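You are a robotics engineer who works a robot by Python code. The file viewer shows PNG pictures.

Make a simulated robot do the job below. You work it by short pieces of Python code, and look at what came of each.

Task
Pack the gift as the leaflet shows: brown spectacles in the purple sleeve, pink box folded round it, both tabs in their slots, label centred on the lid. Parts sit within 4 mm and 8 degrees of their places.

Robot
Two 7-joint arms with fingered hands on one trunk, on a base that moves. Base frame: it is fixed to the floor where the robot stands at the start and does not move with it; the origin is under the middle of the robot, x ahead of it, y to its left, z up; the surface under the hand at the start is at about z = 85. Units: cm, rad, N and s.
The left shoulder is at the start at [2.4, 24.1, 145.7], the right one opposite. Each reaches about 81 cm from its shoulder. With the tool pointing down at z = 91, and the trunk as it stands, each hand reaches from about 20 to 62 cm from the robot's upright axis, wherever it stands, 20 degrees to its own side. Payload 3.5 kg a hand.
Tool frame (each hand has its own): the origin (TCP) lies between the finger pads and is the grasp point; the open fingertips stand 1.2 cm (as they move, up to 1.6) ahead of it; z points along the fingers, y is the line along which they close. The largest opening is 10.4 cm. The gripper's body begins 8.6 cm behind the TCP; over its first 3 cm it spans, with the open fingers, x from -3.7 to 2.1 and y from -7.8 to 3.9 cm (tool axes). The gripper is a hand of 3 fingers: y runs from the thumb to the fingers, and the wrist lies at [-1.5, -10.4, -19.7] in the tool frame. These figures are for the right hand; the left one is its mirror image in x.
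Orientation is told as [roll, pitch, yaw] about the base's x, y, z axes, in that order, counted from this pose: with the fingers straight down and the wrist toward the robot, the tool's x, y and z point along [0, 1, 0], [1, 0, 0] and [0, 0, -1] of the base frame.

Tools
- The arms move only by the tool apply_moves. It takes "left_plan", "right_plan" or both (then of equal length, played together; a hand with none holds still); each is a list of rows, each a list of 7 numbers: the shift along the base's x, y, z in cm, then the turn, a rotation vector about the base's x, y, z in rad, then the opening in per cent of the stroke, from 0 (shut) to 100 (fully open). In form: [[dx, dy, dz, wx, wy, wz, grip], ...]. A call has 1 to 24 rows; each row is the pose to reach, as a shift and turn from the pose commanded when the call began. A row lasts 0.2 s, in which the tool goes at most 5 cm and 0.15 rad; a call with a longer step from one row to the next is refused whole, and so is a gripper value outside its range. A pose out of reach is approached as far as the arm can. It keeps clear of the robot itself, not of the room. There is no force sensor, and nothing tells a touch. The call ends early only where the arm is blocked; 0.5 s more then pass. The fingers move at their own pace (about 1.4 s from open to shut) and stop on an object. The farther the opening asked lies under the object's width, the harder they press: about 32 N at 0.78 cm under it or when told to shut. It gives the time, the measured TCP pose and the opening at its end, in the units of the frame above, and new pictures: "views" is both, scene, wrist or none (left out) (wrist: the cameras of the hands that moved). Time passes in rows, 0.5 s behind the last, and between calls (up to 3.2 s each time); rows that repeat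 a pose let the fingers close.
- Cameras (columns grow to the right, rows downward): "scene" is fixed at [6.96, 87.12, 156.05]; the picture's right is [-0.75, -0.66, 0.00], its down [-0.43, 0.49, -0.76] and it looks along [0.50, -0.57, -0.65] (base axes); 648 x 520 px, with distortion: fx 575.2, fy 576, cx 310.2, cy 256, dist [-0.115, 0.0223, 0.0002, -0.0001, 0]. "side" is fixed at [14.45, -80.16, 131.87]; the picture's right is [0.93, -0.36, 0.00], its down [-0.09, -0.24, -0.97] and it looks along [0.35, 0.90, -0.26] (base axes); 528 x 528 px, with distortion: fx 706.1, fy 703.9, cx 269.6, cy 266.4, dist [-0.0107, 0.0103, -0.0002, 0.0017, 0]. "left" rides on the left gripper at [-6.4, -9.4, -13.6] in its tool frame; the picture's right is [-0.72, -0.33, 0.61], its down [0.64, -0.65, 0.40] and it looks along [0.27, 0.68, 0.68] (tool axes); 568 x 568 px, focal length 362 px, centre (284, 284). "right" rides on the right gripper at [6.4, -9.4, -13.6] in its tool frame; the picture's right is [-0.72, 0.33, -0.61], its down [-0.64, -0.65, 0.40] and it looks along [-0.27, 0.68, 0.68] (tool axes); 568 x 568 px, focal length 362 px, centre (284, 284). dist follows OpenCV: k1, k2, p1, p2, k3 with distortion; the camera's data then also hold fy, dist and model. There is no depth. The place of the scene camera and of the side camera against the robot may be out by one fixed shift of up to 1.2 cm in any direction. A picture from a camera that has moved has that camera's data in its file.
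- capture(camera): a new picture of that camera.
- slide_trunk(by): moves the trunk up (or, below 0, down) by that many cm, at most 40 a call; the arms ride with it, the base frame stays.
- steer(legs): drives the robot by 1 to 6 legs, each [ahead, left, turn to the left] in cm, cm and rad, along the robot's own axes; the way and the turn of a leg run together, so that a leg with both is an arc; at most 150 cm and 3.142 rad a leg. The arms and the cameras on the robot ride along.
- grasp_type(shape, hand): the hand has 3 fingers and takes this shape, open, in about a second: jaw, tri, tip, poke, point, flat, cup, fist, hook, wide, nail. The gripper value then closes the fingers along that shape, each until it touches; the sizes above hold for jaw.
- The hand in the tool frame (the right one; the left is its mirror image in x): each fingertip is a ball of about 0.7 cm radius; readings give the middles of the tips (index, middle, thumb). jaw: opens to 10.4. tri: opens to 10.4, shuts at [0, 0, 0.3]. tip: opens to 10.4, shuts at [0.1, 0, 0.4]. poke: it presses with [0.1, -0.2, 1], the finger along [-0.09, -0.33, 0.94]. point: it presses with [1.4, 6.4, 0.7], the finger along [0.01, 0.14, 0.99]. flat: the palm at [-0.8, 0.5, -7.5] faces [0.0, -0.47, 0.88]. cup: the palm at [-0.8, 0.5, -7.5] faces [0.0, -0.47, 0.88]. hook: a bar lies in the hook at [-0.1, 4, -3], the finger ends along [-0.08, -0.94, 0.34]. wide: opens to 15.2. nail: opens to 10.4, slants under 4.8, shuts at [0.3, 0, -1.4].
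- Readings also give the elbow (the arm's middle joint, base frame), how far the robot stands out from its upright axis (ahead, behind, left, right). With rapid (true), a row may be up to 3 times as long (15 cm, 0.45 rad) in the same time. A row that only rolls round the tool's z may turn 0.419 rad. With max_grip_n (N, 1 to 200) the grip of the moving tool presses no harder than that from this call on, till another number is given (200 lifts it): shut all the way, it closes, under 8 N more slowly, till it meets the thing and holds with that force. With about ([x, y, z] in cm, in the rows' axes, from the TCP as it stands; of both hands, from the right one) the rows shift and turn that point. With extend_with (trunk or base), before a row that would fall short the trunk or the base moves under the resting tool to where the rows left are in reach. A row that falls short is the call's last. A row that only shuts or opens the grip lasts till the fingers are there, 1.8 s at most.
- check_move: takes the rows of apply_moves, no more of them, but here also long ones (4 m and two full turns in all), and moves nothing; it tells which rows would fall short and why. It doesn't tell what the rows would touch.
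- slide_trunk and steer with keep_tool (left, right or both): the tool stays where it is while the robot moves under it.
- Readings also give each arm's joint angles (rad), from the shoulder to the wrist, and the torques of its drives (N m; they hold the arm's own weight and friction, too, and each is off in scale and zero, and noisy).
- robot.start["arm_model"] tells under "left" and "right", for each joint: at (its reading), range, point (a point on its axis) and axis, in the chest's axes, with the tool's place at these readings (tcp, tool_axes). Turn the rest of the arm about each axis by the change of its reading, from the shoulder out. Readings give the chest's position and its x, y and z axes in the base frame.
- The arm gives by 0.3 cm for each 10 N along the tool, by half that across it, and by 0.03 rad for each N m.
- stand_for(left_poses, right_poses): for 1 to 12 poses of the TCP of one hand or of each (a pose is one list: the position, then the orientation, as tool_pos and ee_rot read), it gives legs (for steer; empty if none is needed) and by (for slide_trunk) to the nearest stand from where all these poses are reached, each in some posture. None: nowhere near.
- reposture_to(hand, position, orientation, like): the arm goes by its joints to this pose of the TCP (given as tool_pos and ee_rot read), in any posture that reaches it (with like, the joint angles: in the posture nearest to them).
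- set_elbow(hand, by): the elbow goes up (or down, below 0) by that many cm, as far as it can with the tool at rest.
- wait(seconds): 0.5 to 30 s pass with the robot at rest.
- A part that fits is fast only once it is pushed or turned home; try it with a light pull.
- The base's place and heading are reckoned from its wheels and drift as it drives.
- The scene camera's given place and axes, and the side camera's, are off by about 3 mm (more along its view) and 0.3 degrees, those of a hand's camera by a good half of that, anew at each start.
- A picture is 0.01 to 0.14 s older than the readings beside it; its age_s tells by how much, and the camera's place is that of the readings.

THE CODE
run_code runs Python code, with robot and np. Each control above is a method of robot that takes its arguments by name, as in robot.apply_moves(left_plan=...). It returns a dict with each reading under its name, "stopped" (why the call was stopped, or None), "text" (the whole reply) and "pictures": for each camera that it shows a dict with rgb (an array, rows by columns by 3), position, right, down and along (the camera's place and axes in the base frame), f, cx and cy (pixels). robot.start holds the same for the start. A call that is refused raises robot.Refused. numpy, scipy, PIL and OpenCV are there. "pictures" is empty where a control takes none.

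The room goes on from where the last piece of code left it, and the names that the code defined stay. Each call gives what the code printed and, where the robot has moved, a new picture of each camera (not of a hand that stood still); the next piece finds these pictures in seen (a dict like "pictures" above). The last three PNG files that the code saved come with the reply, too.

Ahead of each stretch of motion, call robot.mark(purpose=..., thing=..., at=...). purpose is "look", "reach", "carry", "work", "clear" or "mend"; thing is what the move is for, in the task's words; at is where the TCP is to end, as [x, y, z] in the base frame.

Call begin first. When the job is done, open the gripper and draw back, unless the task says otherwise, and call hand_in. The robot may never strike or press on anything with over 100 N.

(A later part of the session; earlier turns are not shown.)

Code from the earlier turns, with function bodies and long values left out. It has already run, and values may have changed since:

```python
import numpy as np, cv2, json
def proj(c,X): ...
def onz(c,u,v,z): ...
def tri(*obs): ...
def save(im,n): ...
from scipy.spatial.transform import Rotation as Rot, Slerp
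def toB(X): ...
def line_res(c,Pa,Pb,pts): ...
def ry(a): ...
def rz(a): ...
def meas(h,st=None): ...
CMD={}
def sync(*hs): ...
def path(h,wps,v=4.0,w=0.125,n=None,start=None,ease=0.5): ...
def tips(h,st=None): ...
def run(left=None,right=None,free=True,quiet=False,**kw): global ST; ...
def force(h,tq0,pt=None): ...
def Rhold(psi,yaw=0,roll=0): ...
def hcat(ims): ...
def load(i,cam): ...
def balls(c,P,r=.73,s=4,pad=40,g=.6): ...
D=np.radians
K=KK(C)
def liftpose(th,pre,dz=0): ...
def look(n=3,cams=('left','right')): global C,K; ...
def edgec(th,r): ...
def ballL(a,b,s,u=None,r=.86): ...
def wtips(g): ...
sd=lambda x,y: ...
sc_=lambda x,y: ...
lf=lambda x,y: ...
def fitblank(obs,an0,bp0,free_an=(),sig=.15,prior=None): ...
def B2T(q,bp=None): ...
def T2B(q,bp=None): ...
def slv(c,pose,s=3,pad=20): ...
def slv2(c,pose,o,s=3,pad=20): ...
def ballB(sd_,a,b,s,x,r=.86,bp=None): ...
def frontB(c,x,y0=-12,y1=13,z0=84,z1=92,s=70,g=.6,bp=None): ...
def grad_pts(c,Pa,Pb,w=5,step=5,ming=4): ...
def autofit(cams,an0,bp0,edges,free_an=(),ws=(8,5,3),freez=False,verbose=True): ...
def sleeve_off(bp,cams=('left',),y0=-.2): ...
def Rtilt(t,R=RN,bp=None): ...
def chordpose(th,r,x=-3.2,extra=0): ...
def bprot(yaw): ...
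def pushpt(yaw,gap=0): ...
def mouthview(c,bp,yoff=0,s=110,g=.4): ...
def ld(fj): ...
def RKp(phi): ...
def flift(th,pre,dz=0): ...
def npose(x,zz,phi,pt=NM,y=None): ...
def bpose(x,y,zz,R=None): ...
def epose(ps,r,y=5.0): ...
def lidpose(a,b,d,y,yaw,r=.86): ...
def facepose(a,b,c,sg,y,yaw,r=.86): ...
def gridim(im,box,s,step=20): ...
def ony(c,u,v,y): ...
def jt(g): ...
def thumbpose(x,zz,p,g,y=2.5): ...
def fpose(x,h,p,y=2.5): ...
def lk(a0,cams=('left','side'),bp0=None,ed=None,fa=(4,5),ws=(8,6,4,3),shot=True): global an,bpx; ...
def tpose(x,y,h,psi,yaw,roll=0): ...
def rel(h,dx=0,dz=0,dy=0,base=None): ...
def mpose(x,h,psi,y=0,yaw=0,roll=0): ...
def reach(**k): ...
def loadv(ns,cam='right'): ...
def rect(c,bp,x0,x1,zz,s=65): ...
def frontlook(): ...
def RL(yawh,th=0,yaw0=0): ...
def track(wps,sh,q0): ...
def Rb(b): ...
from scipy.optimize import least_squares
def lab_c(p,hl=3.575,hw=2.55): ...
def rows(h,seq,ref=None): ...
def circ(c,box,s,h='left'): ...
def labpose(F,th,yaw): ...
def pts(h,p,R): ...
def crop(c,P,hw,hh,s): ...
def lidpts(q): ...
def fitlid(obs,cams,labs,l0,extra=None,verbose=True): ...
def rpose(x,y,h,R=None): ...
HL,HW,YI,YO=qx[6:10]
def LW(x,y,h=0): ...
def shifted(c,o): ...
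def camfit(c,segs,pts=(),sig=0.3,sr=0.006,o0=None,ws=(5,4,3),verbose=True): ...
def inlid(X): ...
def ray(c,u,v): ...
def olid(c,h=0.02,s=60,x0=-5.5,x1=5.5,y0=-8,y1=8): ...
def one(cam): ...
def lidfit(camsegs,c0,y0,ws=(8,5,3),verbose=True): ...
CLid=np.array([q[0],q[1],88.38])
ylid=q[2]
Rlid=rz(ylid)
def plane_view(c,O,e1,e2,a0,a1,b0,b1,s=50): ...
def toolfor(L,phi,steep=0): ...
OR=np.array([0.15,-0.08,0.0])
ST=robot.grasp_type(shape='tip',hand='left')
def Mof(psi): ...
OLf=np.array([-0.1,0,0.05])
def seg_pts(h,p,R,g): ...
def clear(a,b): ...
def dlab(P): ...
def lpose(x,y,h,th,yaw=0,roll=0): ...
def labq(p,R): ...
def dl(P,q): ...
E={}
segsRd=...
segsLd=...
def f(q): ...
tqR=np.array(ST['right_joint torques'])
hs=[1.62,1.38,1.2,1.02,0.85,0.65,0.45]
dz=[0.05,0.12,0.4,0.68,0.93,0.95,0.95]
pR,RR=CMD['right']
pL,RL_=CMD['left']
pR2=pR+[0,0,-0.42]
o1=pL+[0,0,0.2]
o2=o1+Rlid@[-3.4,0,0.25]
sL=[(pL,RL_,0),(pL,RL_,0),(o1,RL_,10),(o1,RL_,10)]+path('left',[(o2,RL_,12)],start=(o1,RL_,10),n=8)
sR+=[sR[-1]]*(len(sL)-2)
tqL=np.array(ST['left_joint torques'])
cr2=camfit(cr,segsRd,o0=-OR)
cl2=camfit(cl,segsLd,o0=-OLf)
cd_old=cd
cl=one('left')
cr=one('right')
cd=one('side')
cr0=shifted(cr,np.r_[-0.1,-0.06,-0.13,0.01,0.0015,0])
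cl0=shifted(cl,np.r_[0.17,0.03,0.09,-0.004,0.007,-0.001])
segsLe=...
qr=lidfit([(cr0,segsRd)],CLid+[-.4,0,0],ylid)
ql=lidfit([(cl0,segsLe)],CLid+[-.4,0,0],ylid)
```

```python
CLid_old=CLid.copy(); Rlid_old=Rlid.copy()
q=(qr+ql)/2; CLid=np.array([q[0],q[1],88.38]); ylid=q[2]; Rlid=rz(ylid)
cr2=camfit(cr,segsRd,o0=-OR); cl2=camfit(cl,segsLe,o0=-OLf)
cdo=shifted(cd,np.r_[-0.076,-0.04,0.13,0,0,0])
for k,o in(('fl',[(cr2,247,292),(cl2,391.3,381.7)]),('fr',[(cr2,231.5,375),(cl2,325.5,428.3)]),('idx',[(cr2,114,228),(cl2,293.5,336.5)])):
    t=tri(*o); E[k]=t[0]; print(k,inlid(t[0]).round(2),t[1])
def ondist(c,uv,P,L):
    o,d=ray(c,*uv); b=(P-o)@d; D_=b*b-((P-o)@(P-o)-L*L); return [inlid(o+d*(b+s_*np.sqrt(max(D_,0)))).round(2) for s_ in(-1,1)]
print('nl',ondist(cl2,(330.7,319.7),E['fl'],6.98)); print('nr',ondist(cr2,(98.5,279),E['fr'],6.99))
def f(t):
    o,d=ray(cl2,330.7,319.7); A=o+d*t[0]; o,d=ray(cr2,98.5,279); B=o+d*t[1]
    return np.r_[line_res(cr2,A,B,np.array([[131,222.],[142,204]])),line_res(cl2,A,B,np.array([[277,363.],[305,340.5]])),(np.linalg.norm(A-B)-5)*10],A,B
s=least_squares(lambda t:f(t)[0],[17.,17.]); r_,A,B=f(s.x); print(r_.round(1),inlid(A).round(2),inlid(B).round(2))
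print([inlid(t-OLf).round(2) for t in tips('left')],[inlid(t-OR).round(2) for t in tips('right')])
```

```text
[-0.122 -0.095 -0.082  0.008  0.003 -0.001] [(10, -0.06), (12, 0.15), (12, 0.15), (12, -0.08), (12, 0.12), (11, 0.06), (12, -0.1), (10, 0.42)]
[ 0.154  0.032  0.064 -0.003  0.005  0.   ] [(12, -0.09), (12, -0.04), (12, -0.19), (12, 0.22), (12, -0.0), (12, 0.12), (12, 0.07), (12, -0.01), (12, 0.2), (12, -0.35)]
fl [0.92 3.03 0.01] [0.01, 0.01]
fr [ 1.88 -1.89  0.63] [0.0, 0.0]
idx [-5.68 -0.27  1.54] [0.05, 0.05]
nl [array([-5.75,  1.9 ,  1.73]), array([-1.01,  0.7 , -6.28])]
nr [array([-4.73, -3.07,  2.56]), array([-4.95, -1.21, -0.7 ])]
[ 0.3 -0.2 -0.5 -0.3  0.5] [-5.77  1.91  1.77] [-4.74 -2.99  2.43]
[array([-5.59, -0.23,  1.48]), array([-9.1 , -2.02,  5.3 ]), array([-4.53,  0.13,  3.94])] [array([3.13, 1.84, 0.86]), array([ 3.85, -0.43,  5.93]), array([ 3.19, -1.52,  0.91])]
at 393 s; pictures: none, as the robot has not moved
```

```python
sync('left'); pL,RL_=CMD['left']; pR,RR=CMD['right']
Nw=LW(-5.25,-0.55,2.1)+OLf
def lmove(frac):
    dR=Rlid@Rot.from_euler('ZX',[-D(11.3)*frac,D(7)*frac]).as_matrix()@Rlid.T
    return Nw+Rlid@np.array([1.99,0.55,-0.1])*frac+dR@(pL-Nw),dR@RL_
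p1,R1=lmove(0.55)
up=pR+[0,0,3.6]
sR=path('right',[(up,RR,18)],n=4); 
sL=[(pL,RL_,12)]*2+path('left',[(p1,R1,12)],n=5); sR+=[sR[-1]]*3
assert reach(left=sL,right=sR)
robot.mark(purpose='mend',thing='label',at=toB(lmove(1)[0]).tolist())
run(left=sL,right=sR)
cl=one('left'); cr=one('right')
cr0=shifted(cr,np.r_[-0.12,-0.06,-0.1,0.009,0.002,0]); cl0=shifted(cl,np.r_[0.16,0.03,0.07,-0.003,0.005,0])
segsRe=[((HL,-8.5),(HL,-3.5)),((-4,-YI),(4.3,-YI)),((-3.5,-YO),(4.3,-YO)),((0,YI),(3.5,YI)),((0,YO),(3.5,YO)),((-1,HW),(3.5,HW)),((-HL,-6),(-HL,-3.5))]
qr=lidfit([(cr0,segsRe)],CLid,ylid); ql=lidfit([(cl0,segsLe)],CLid,ylid); print('was',CLid,ylid)
save(gridim(cr['rgb'],(60,200,300,440),4.5,10),'a.png')
save(gridim(cl['rgb'],(240,290,420,450),6,10),'b.png')
```

```text
left tcp [54.34 30.46 91.17] rpy [-0.078  1.134 -3.056] err [-0.13 -0.01 -0.05] [-0.003 -0.001 -0.004] w 1.37 tip
   tips [[54.09, 30.55, 89.77], [50.45, 28.92, 93.55], [55.21, 30.53, 92.31]] tool [[-0.08, 1.37, 0.38], [0.84, -0.46, -4.72], [0.03, -1.4, 0.31]]
   q [1.171, 0.103, -1.758, 1.794, 0.606, -1.665, -1.223] tq [11.12, -0.92, 3.72, 2.03, -0.56, -0.4, -0.02] elbow [ 44.  54. 113.]
right tcp [62.11 29.92 92.43] rpy [-0.034 -0.02   1.534] err [ 0.07 -0.02  0.09] [-0.001 -0.003  0.002] w 1.89 tip
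   tips [[62.13, 31.69, 92.11], [62.83, 29.42, 97.18], [62.04, 28.08, 92.16]] tool [[0.06, 1.76, 0.35], [-0.9, -0.38, -4.73], [0.01, -1.85, 0.23]]
   q [1.44, 0.333, -1.78, 1.306, 1.909, -0.696, -0.806] tq [14.69, -0.24, 6.73, 0.82, 0.38, 0.33, 0.06] elbow [ 46.  -1. 121.]
t 395.5 chest [ 15.6  29.6 127.8] stopped None
[58.858 29.758 -0.012] [(8, 0.6), (12, 0.8), (12, -0.5), (12, -0.1), (12, 0.0), (11, -0.7), (10, -0.3)]
[58.807 30.577 -0.015] [(12, 0.3), (10, 0.2), (12, 0.6), (10, -0.1), (8, -0.1), (12, -0.2), (12, -0.2), (12, -0.9)]
was [58.828 30.289 88.38 ] -0.009286529904245402
at 396 s; pictures: scene, right, left, side, a.png, b.png
```

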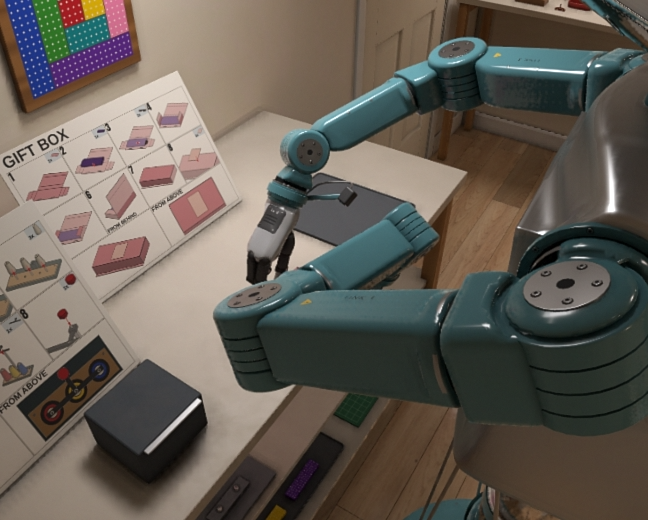

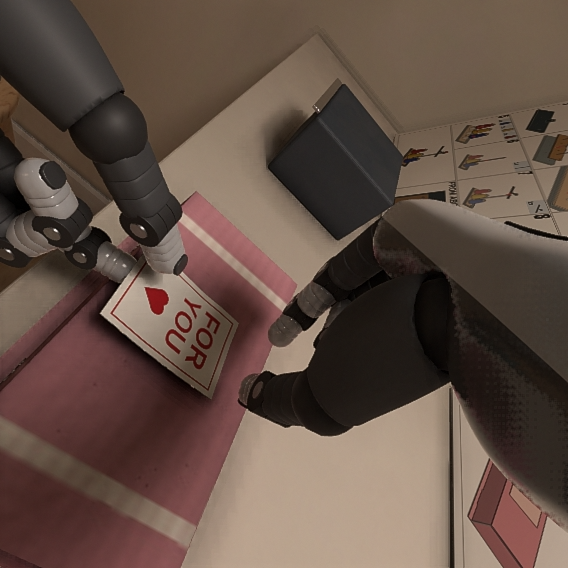

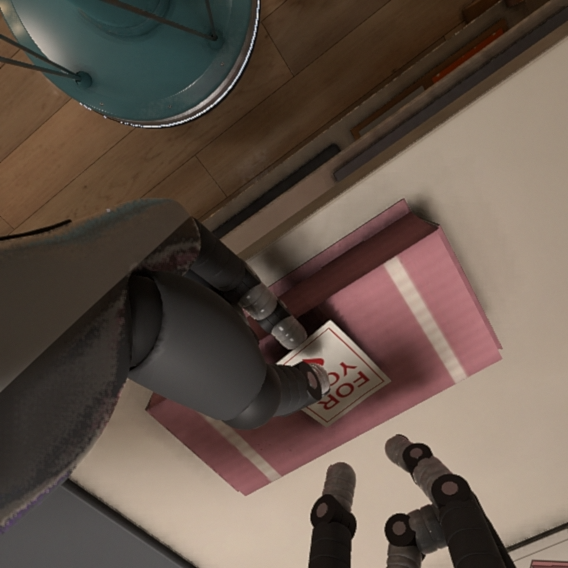

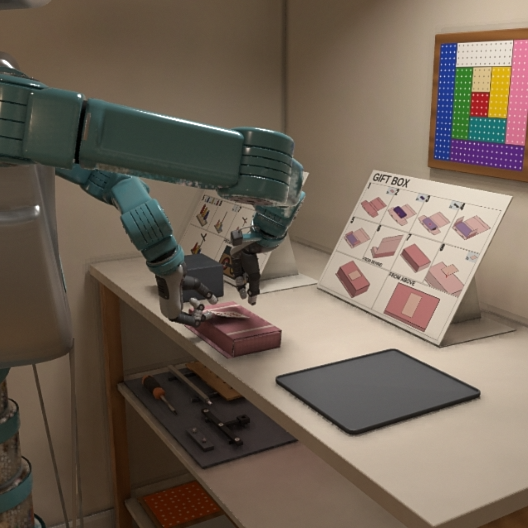

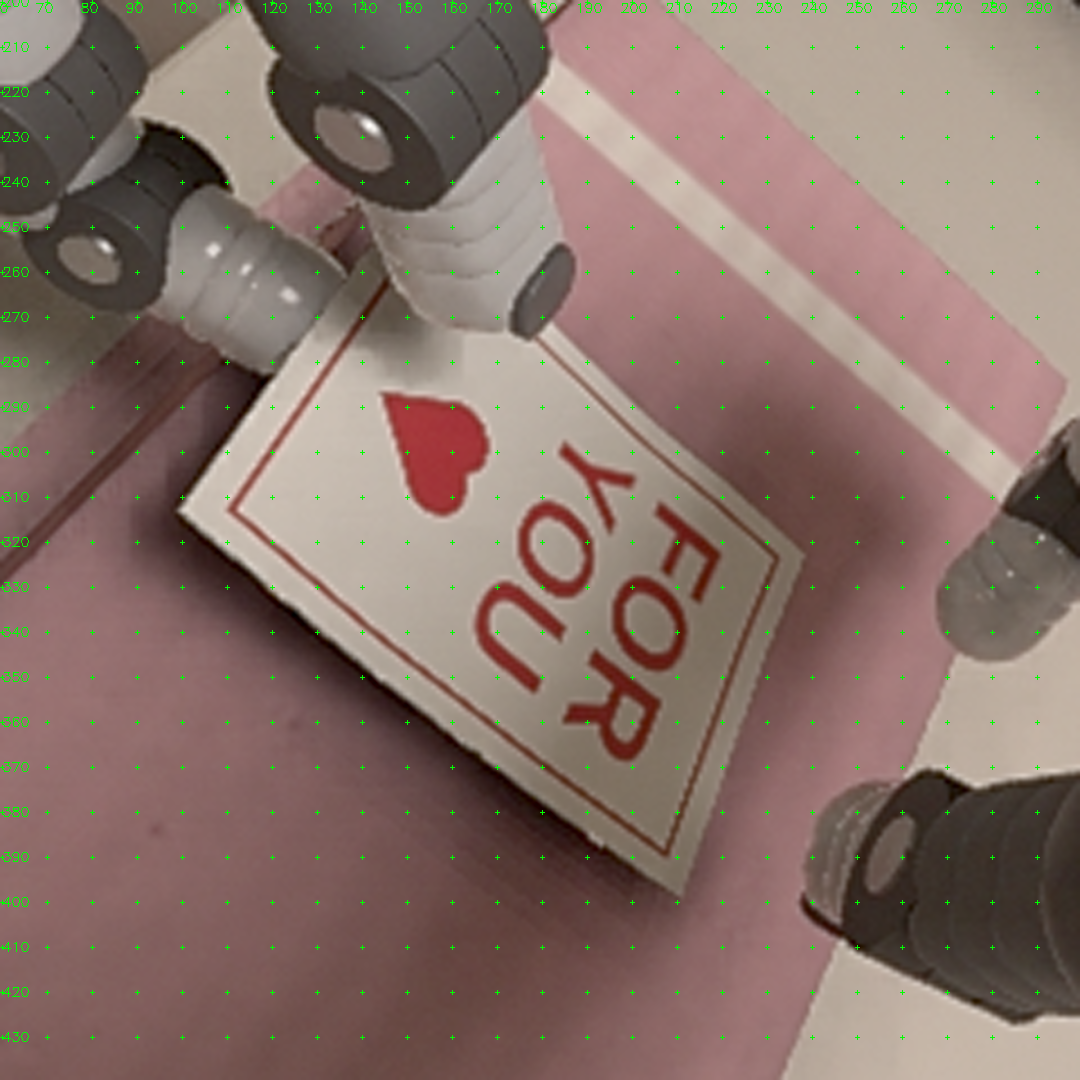

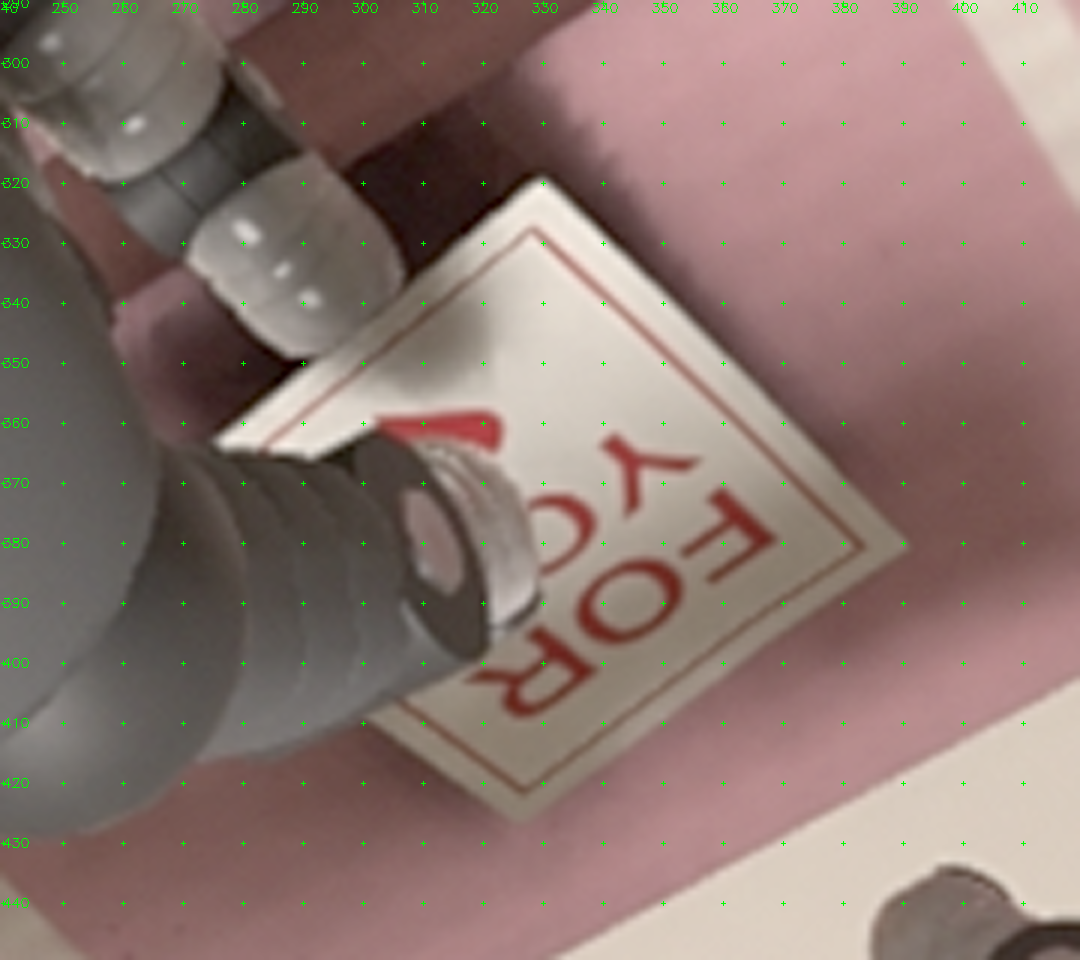

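```python
save(np.vstack([hcat([gridim(cl['rgb'],b,10,10) for b in((225,470,275,510),(480,335,530,375))]),hcat([gridim(cl['rgb'],b,10,10) for b in((415,210,465,250),(130,390,180,430))])]),'a.png')
qr=lidfit([(cr0,segsRe)],CLid,ylid,ws=(4,3,3)); ql=lidfit([(cl0,segsLe)],CLid,ylid,ws=(4,3,3))
print(inlid(onz(cl0,244.5,494.7,88.38)),inlid(onz(cl0,501.5,359.5,88.38)),inlid(onz(cr0,296.7,284,88.38)),HL,HW)
```

```text
[58.871 30.565 -0.012] [(10, 0.8), (12, 0.1), (12, -0.5), (12, -0.3)]
[58.809 30.574 -0.015] [(12, 0.2), (10, 0.2), (12, 0.5), (11, -0.1), (8, -0.1), (12, -0.2), (12, -0.2), (12, -0.9)]
[  4.581 -10.014   0.   ] [4.865 8.921 0.   ] [4.934 9.024 0.   ] 4.803230776704 9.62119256792388
at 396 s; pictures: a.png
```

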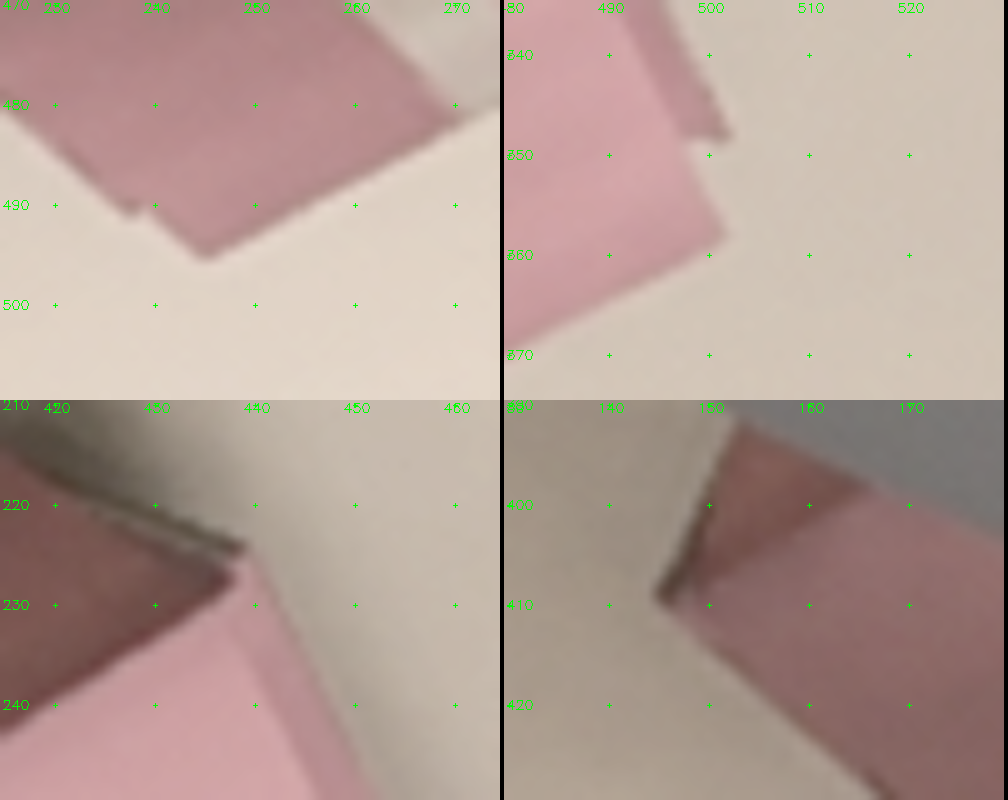

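```python
c0=CLid+[0,-0.53,0]
qr=lidfit([(cr0,segsRe)],c0,ylid,ws=(5,4,3)); ql=lidfit([(cl0,segsLe)],c0,ylid,ws=(5,4,3))
q=(qr+ql)/2; CLid=np.array([q[0],q[1],88.38]); ylid=q[2]; Rlid=rz(ylid)
cr2=camfit(cr,segsRe,pts=[((HL,HW),(296.7,284))],o0=-OR); cl2=camfit(cl,segsLe,pts=[((HL,HW),(501.9,358)),((HL,-HW),(245,495.6))],o0=-OLf)
def labfit(ob,q0,lines=()):
    def f(q):
        C_=lab_c(q,3.5,2.5); return np.concatenate([(proj(c,C_[k][None])[0]-[u,v]) for c,k,u,v in ob]+[line_res(c,C_[a],C_[b],np.array(p,float)) for c,a,b,p in lines])
    s=least_squares(f,q0); print(s.fun.round(1)); C_=lab_c(s.x,3.5,2.5)
    print({k:inlid(C_[k]).round(2).tolist() for k in C_})
    print('ypr',Rot.from_matrix(Rlid.T@Rot.from_rotvec(s.x[3:6]).as_matrix()).as_euler('ZYX',degrees=True).round(1)); return s.x
Lq=labfit([(cl2,'nl',329.7,318.7),(cl2,'fl',391,380.7),(cl2,'fr',326,427),(cr2,'fl',238.7,322.7),(cr2,'fr',211,398.7),(cr2,'nr',98.7,313)],np.r_[LW(-1,.3,1.2),0,.26,.1])
print([inlid(t-OLf).round(2) for t in tips('left')],[inlid(t-OR).round(2) for t in tips('right')])
cd=one('side'); save(crop(cd,CLid+[-2,0,1.5],45,30,12),'a.png')
```

```text
[58.841 29.748 -0.009] [(8, 0.6), (12, 0.6), (11, -0.0), (12, -0.2), (12, -0.1), (11, -0.7), (10, -0.3)]
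[58.795 29.759 -0.015] [(12, 0.2), (12, 0.3), (12, 0.4), (12, 0.9), (12, -0.1), (12, -0.2), (12, -0.2), (12, -0.2), (12, -0.7), (12, -1.5)]
[-0.166 -0.029 -0.149  0.008  0.001  0.002] [(8, 0.3), (12, 0.31), (11, -0.06), (12, 0.09), (12, 0.33), (11, -0.42), (10, -0.18)]
[ 0.142  0.064  0.26  -0.005  0.009  0.001] [(12, -0.16), (12, -0.07), (12, -0.19), (12, 0.17), (12, 0.16), (12, 0.1), (12, 0.06), (12, 0.05), (12, 0.26), (12, -0.34)]
[-0.1  0.3  0.1 -0.1  0.5 -0.1 -0.1  0.3  0.1  0.2 -0.3 -0.3]
{'nl': [-4.6, 2.81, 1.69], 'fl': [2.17, 3.37, 0.02], 'fr': [2.65, -1.6, 0.29], 'nr': [-4.13, -2.16, 1.95]}
ypr [ 4.7 13.7 -3.1]
[array([-4.64,  0.74,  1.34]), array([-8.26, -0.93,  5.12]), array([-3.51,  0.74,  3.88])] [array([3.13, 2.06, 3.73]), array([ 3.86, -0.21,  8.8 ]), array([ 3.09, -1.56,  3.78])]
at 396 s; pictures: a.png
```

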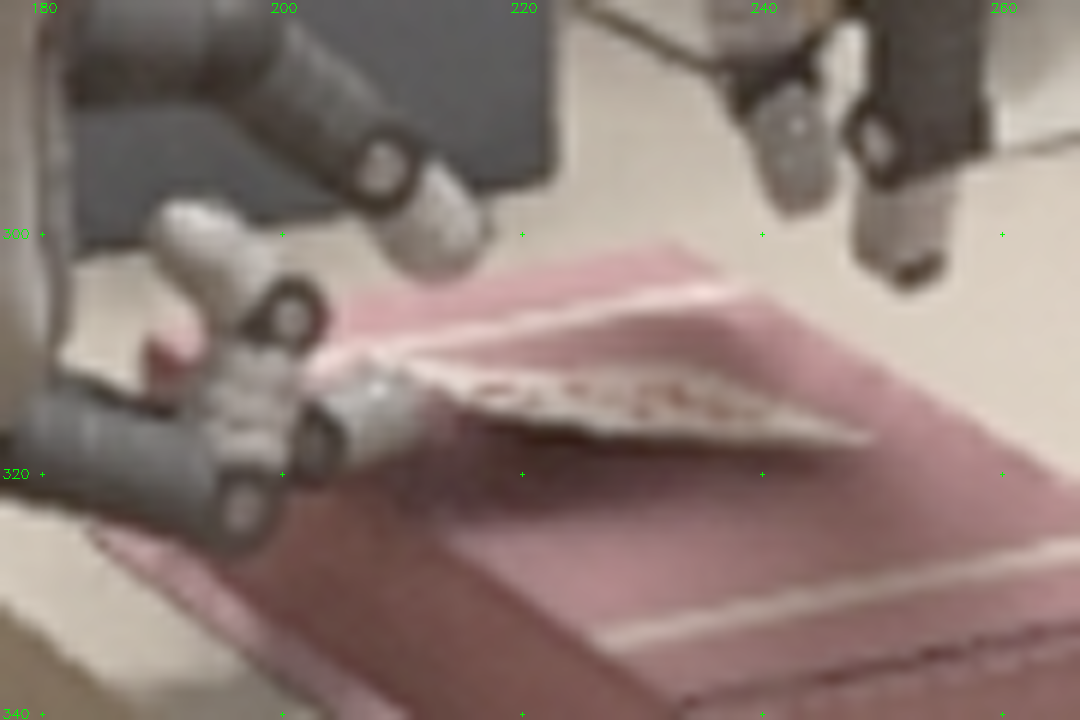

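```python
sync(); pL,RL_=CMD['left']; pR,RR=CMD['right']
Lw=Rot.from_rotvec(Lq[3:]).as_matrix(); Fw=Lq[:3]+Lw@[3.5,0,0]+OLf
dR=Rlid@ry(D(13.3))@Lw.T
pL2=LW(3.5,0,0.08)+OLf+dR@(pL-Fw); RL2=dR@RL_
Rr2=Rhold(D(88),ylid,0.0); tm=np.array(ST['right_fingertips'])[[0,2]].mean(0)
sL=path('left',[((pL+pL2)/2+[0,0,.2],Slerp([0,1],Rot.from_matrix([RL_,RL2]))(.5).as_matrix(),12),(pL2,RL2,12)],n=6)
sR=path('right',[(rpose(2.35,0.05,2.0),Rr2,18)],n=6)
assert reach(left=sL,right=sR)
robot.mark(purpose='carry',thing='label',at=toB(pL2).tolist())
run(left=sL,right=sR)
look(3,['left','right']); cl=K['left']; cr=K['right']
save(gridim(cr['rgb'],(80,200,320,440),4.5,10),'a.png')
save(gridim(cl['rgb'],(240,290,420,450),6,10),'b.png')
```

```text
left tcp [55.5 30.1 91.2] rpy [-0.207  1.138  3.015] err [0.09 0.03 0.14] [0.001 0.001 0.   ] w 1.59 tip
   tips [[55.25, 30.28, 89.96], [51.46, 28.81, 93.48], [56.37, 30.03, 92.34]] tool [[-0.08, 1.24, 0.3], [0.84, -0.46, -4.72], [0.03, -1.4, 0.31]]
   q [1.201, 0.093, -1.785, 1.763, 0.616, -1.635, -1.323] tq [11.72, -1.0, 3.83, 1.8, -0.47, -0.29, -0.04] elbow [ 44.  54. 114.]
right tcp [61.31 29.69 90.46] rpy [-0.036 -0.003  1.557] err [-0.04 -0.05 -0.21] [ 0.003 -0.001 -0.002] w 1.89 tip
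   tips [[61.28, 31.45, 90.11], [62.03, 29.29, 95.22], [61.28, 27.84, 90.22]] tool [[0.06, 1.76, 0.35], [-0.9, -0.38, -4.73], [0.01, -1.85, 0.23]]
   q [1.414, 0.33, -1.796, 1.311, 1.88, -0.686, -0.817] tq [15.41, 0.51, 6.24, 0.89, 0.3, 0.42, 0.08] elbow [ 46.  -2. 120.]
t 397.4 chest [ 15.6  29.6 127.8] stopped None
at 397 s; pictures: scene, right, left, side, a.png, b.png
```

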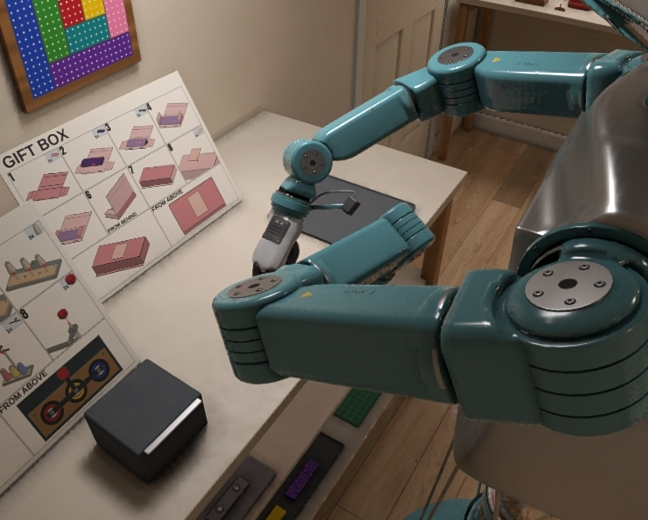

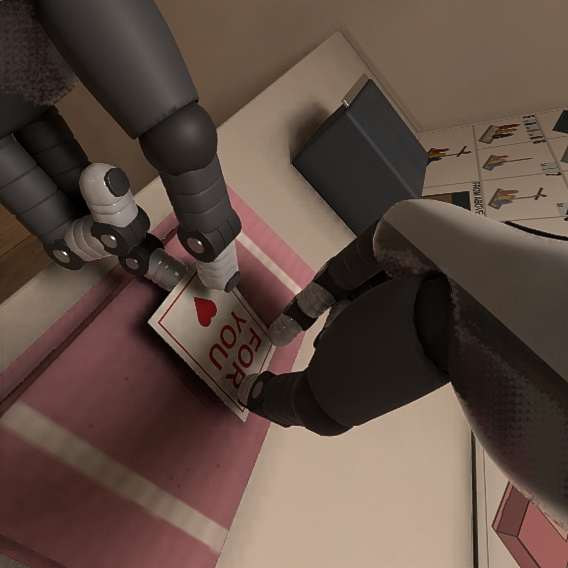

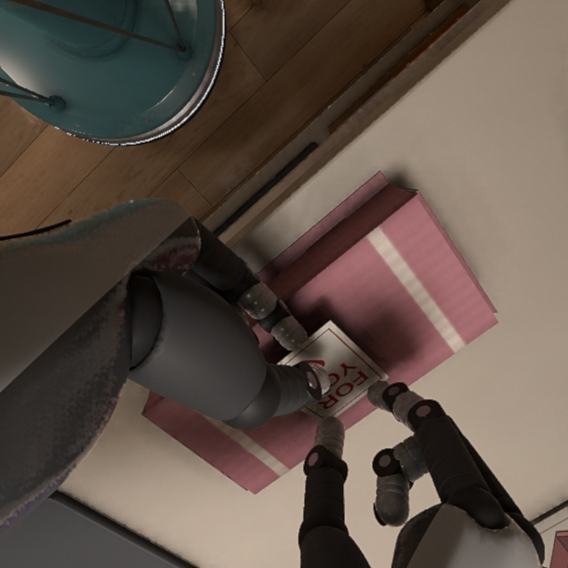

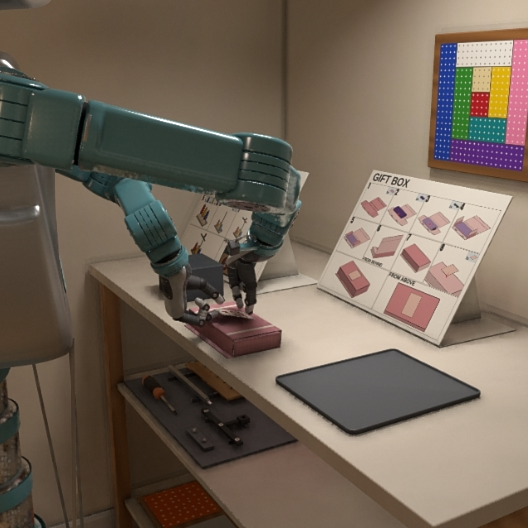

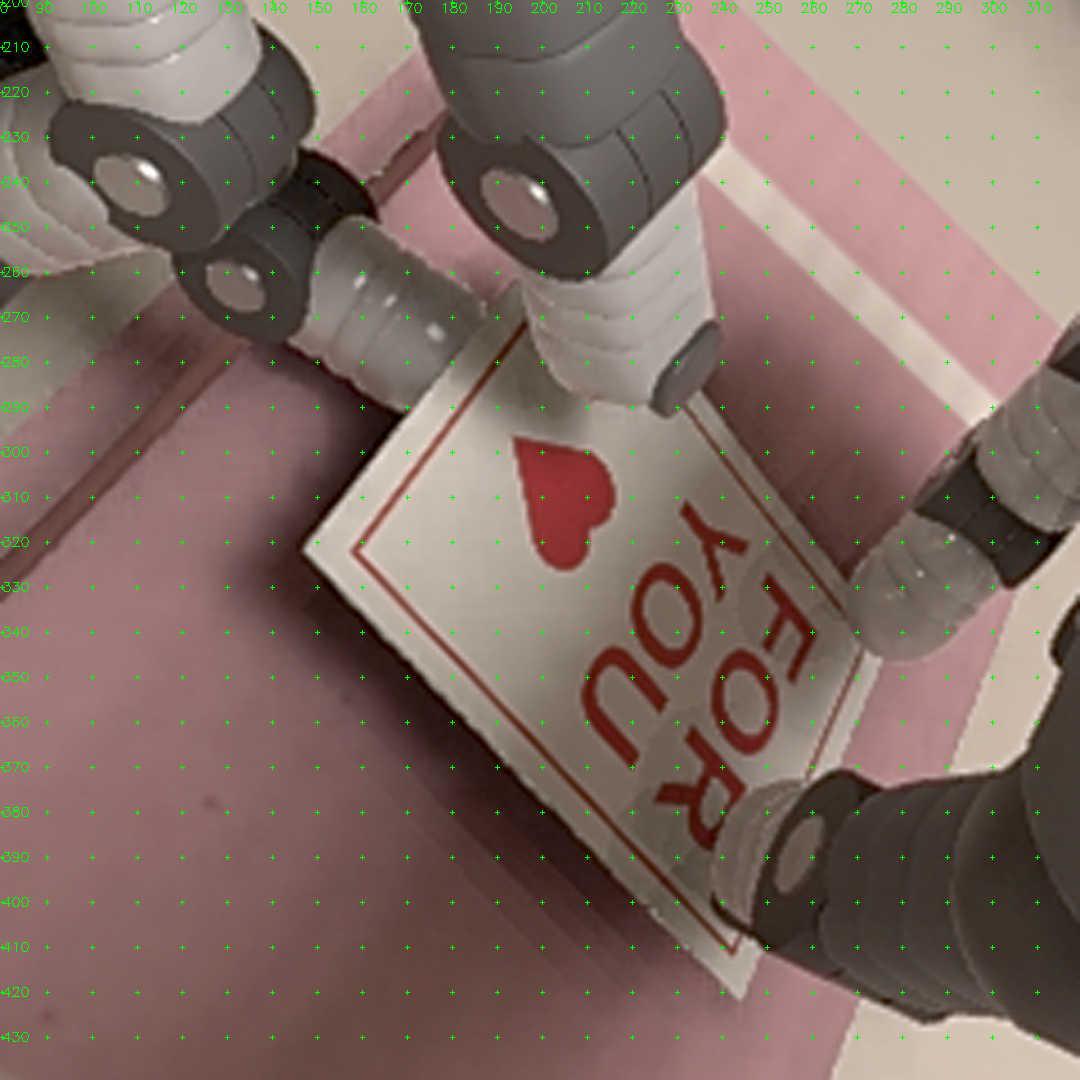

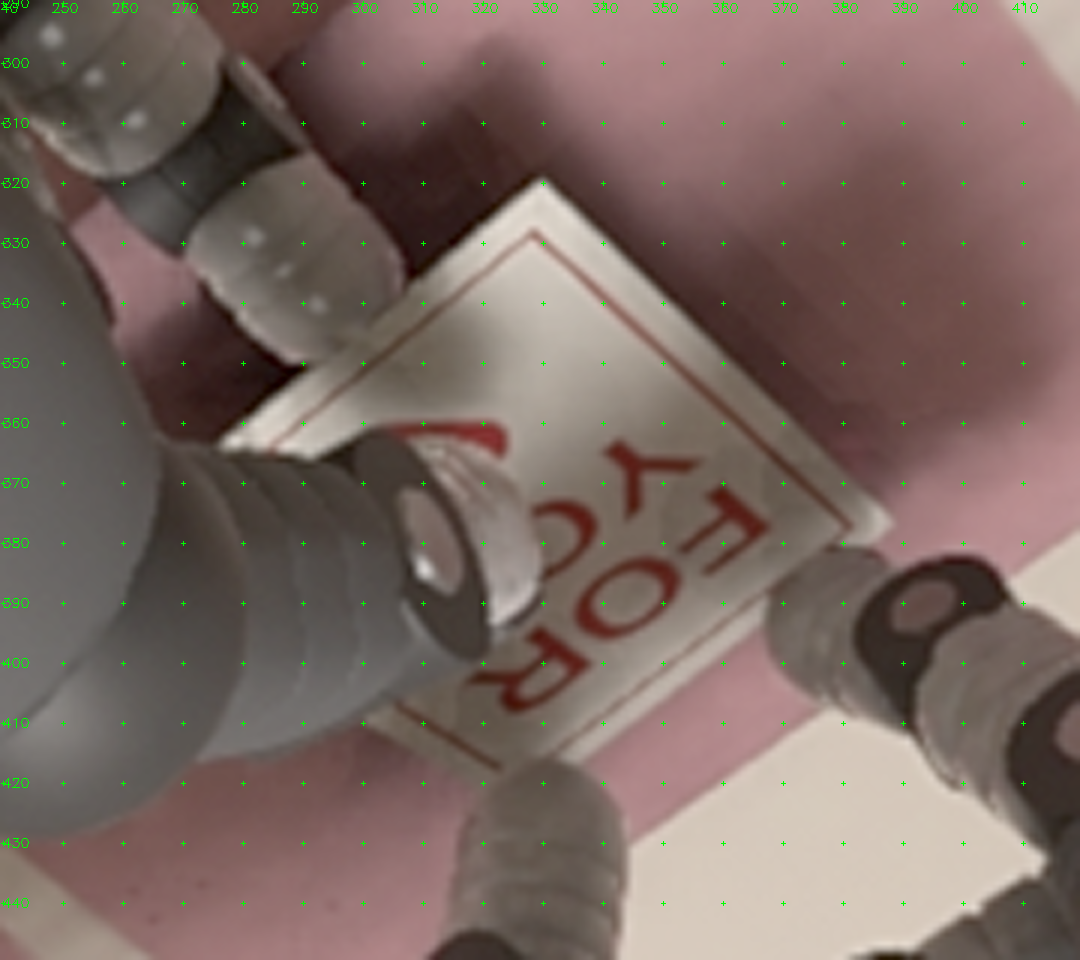

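```python
segsRf=[((HL,-8.5),(HL,-4.5)),((-4,-YI),(4.3,-YI)),((-3.5,-YO),(4.3,-YO)),((0,YI),(3.5,YI)),((0,YO),(3.5,YO)),((-1,HW),(3.5,HW)),((-HL,-6),(-HL,-2.5)),((HL,-0.5),(HL,1))]
segsLf=[((-HL,2),(-HL,6)),((-HL,7.6),(-HL,9.4)),((-4.3,YI),(4.3,YI)),((-4.3,YO),(4.3,YO)),((HL,3.7),(HL,6)),((HL,7.6),(HL,9.3)),((HL,-9.3),(HL,-7.6)),((HL,-6.3),(HL,-4.5)),((0.5,-YI),(4.5,-YI)),((1,-YO),(4.5,-YO)),((HL,-1.3),(HL,1.3))]
cr2=camfit(cr,segsRf,o0=-OR,ws=(4,3,3)); cl2=camfit(cl,segsLf,o0=-OLf,ws=(4,3,3))
Lq=labfit([(cl2,'nl',329.8,319),(cl2,'fl',388.5,376.5),(cr2,'fr',244,422),(cr2,'nr',146.3,321.7)],np.r_[LW(0,0,.9),0,.24,0],
          lines=[(cr2,'fl','fr',[[275,347],[264.5,371]]),(cr2,'fl','nl',[[235.5,286.5],[267.5,328]]),(cl2,'nl','nr',[[276,362.5],[306,338]]),(cl2,'fl','fr',[[367,393.5],[335,416.5]])])
print([inlid(t-OLf).round(2) for t in tips('left')],[inlid(t-OR).round(2) for t in tips('right')])
save(olid(cr2),'a.png'); save(olid(cl2,y0=-10.5,y1=10.5,s=48),'b.png')
```

```text
[-0.034  0.193 -0.061  0.008 -0.001 -0.002] [(7, 0.06), (12, 0.08), (12, 0.17), (12, -0.07), (12, 0.0), (12, 0.09), (12, 0.06)]
[ 0.139  0.15   0.2   -0.005  0.008 -0.001] [(12, -0.14), (12, -0.03), (12, -0.15), (12, 0.27), (12, 0.22), (12, -0.06), (12, 0.06), (11, -0.04), (12, 0.14), (12, -0.58), (11, 0.09)]
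[-0.1  0.4  0.6  0.  -0.  -0.6 -0.3 -0.3  0.1  0.5  0.3  0.7 -0.1  0.3 -0.4  0.2]
{'nl': [-3.36, 2.55, 1.99], 'fl': [3.35, 2.58, 0.02], 'fr': [3.39, -2.42, 0.08], 'nr': [-3.32, -2.45, 2.05]}
ypr [ 0.3 16.4 -0.7]
[array([-3.47,  0.48,  1.53]), array([-7.24, -1.03,  5.05]), array([-2.35,  0.25,  3.91])] [array([2.29, 1.81, 1.73]), array([ 3.07, -0.35,  6.84]), array([ 2.33, -1.8 ,  1.84])]
at 397 s; pictures: a.png, b.png
```

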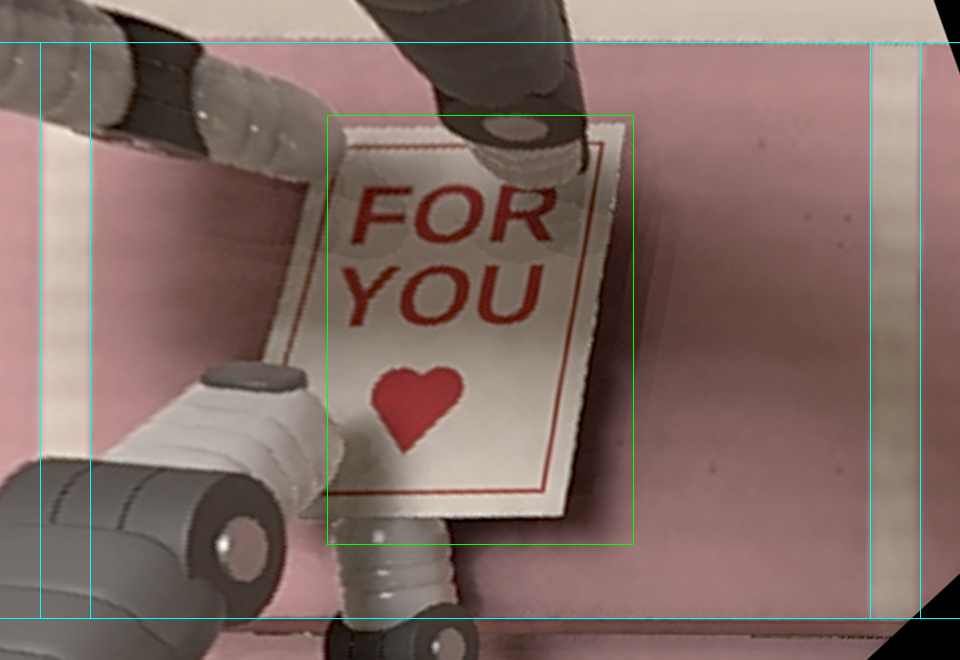

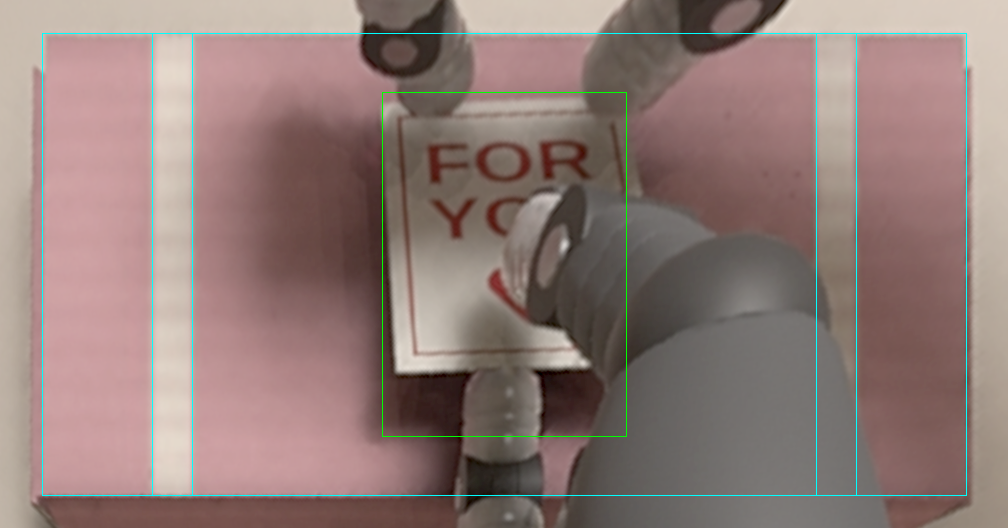

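```python
sync(); pL,RL_=CMD['left']; RR=CMD['right'][1]; tqR=np.array(ST['right_joint torques'])
dl_=Rlid@np.array([0.15,-0.06,-0.45])
def prs(x,h,y=0.0): return (rpose(x,y-0.38*max(0,0.9-h),h,RR),RR,18)
sR=[prs(2.33,h) for h in(1.7,1.45,1.15,0.85,0.55,0.3,0.3,0.3,0.75,1.4)]+[prs(1.9,2.0),prs(1.0,2.25),prs(0.3,2.2),prs(0.1,2.1)]
sL=[(pL+dl_*min(1,(i+1)/3),RL_,12) for i in range(len(sR))]
assert reach(left=sL,right=sR)
robot.mark(purpose='work',thing='label',at=toB(prs(2.33,.85)[0]).tolist())
run(left=sL,right=sR)
look(3,['left','right','side']); cl=K['left']; cr=K['right']; cd=K['side']
segsRg=[((HL,-8.5),(HL,-5.5)),((-4,-YI),(4.3,-YI)),((-3.5,-YO),(4.3,-YO)),((1,YI),(2.5,YI)),((1,YO),(2.5,YO)),((-HL,-6),(-HL,-2.5))]
cl2=camfit(cl,segsLf,o0=-OLf,ws=(5,4,3)); cr2=camfit(cr,segsRg,o0=-OR,ws=(5,4,3))
save(olid(cr2),'a.png'); save(olid(cl2,y0=-10.5,y1=10.5,s=48),'b.png'); save(crop(cd,CLid+[-1,0,1.5],45,30,12),'c.png')
```

```text
left tcp [55.6  30.09 90.65] rpy [-0.207  1.138  3.017] err [-0.05  0.05 -0.1 ] [-0.     0.     0.002] w 1.41 tip
   tips [[55.4, 30.2, 89.28], [51.56, 28.79, 92.93], [56.47, 30.02, 91.79]] tool [[-0.01, 1.33, 0.39], [0.84, -0.46, -4.72], [0.03, -1.4, 0.31]]
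   q [1.197, 0.089, -1.789, 1.751, 0.613, -1.628, -1.325] tq [11.4, -1.25, 3.75, 1.68, -0.45, -0.24, -0.07] elbow [ 45.  53. 114.]
right tcp [59.1  29.8  91.09] rpy [-0.038  0.006  1.565] err [0.   0.09 0.32] [-0.009 -0.002  0.008] w 1.82 tip
   tips [[59.16, 31.38, 90.71], [59.73, 29.43, 95.73], [59.07, 28.17, 90.78]] tool [[-0.04, 1.58, 0.37], [-0.81, -0.4, -4.61], [0.03, -1.63, 0.32]]
   q [1.464, 0.361, -1.855, 1.436, 1.831, -0.637, -0.705] tq [14.55, 0.25, 6.32, 0.87, 0.31, 0.41, 0.11] elbow [ 46.  -3. 121.]
t 400.5 chest [ 15.7  29.5 127.6] stopped None
[ 0.06   0.208  0.064 -0.004  0.009  0.001] [(12, -0.11), (12, -0.07), (12, -0.17), (12, 0.26), (12, 0.24), (12, -0.12), (12, -0.08), (11, 0.13), (12, -0.56), (12, 0.16)]
[-0.141 -0.036  0.001  0.011  0.002  0.002] [(6, 0.82), (12, 0.26), (11, -0.17), (10, 1.1), (4, -1.37), (12, -0.11)]
at 400 s; pictures: scene, right, left, side, a.png, b.png, c.png
```

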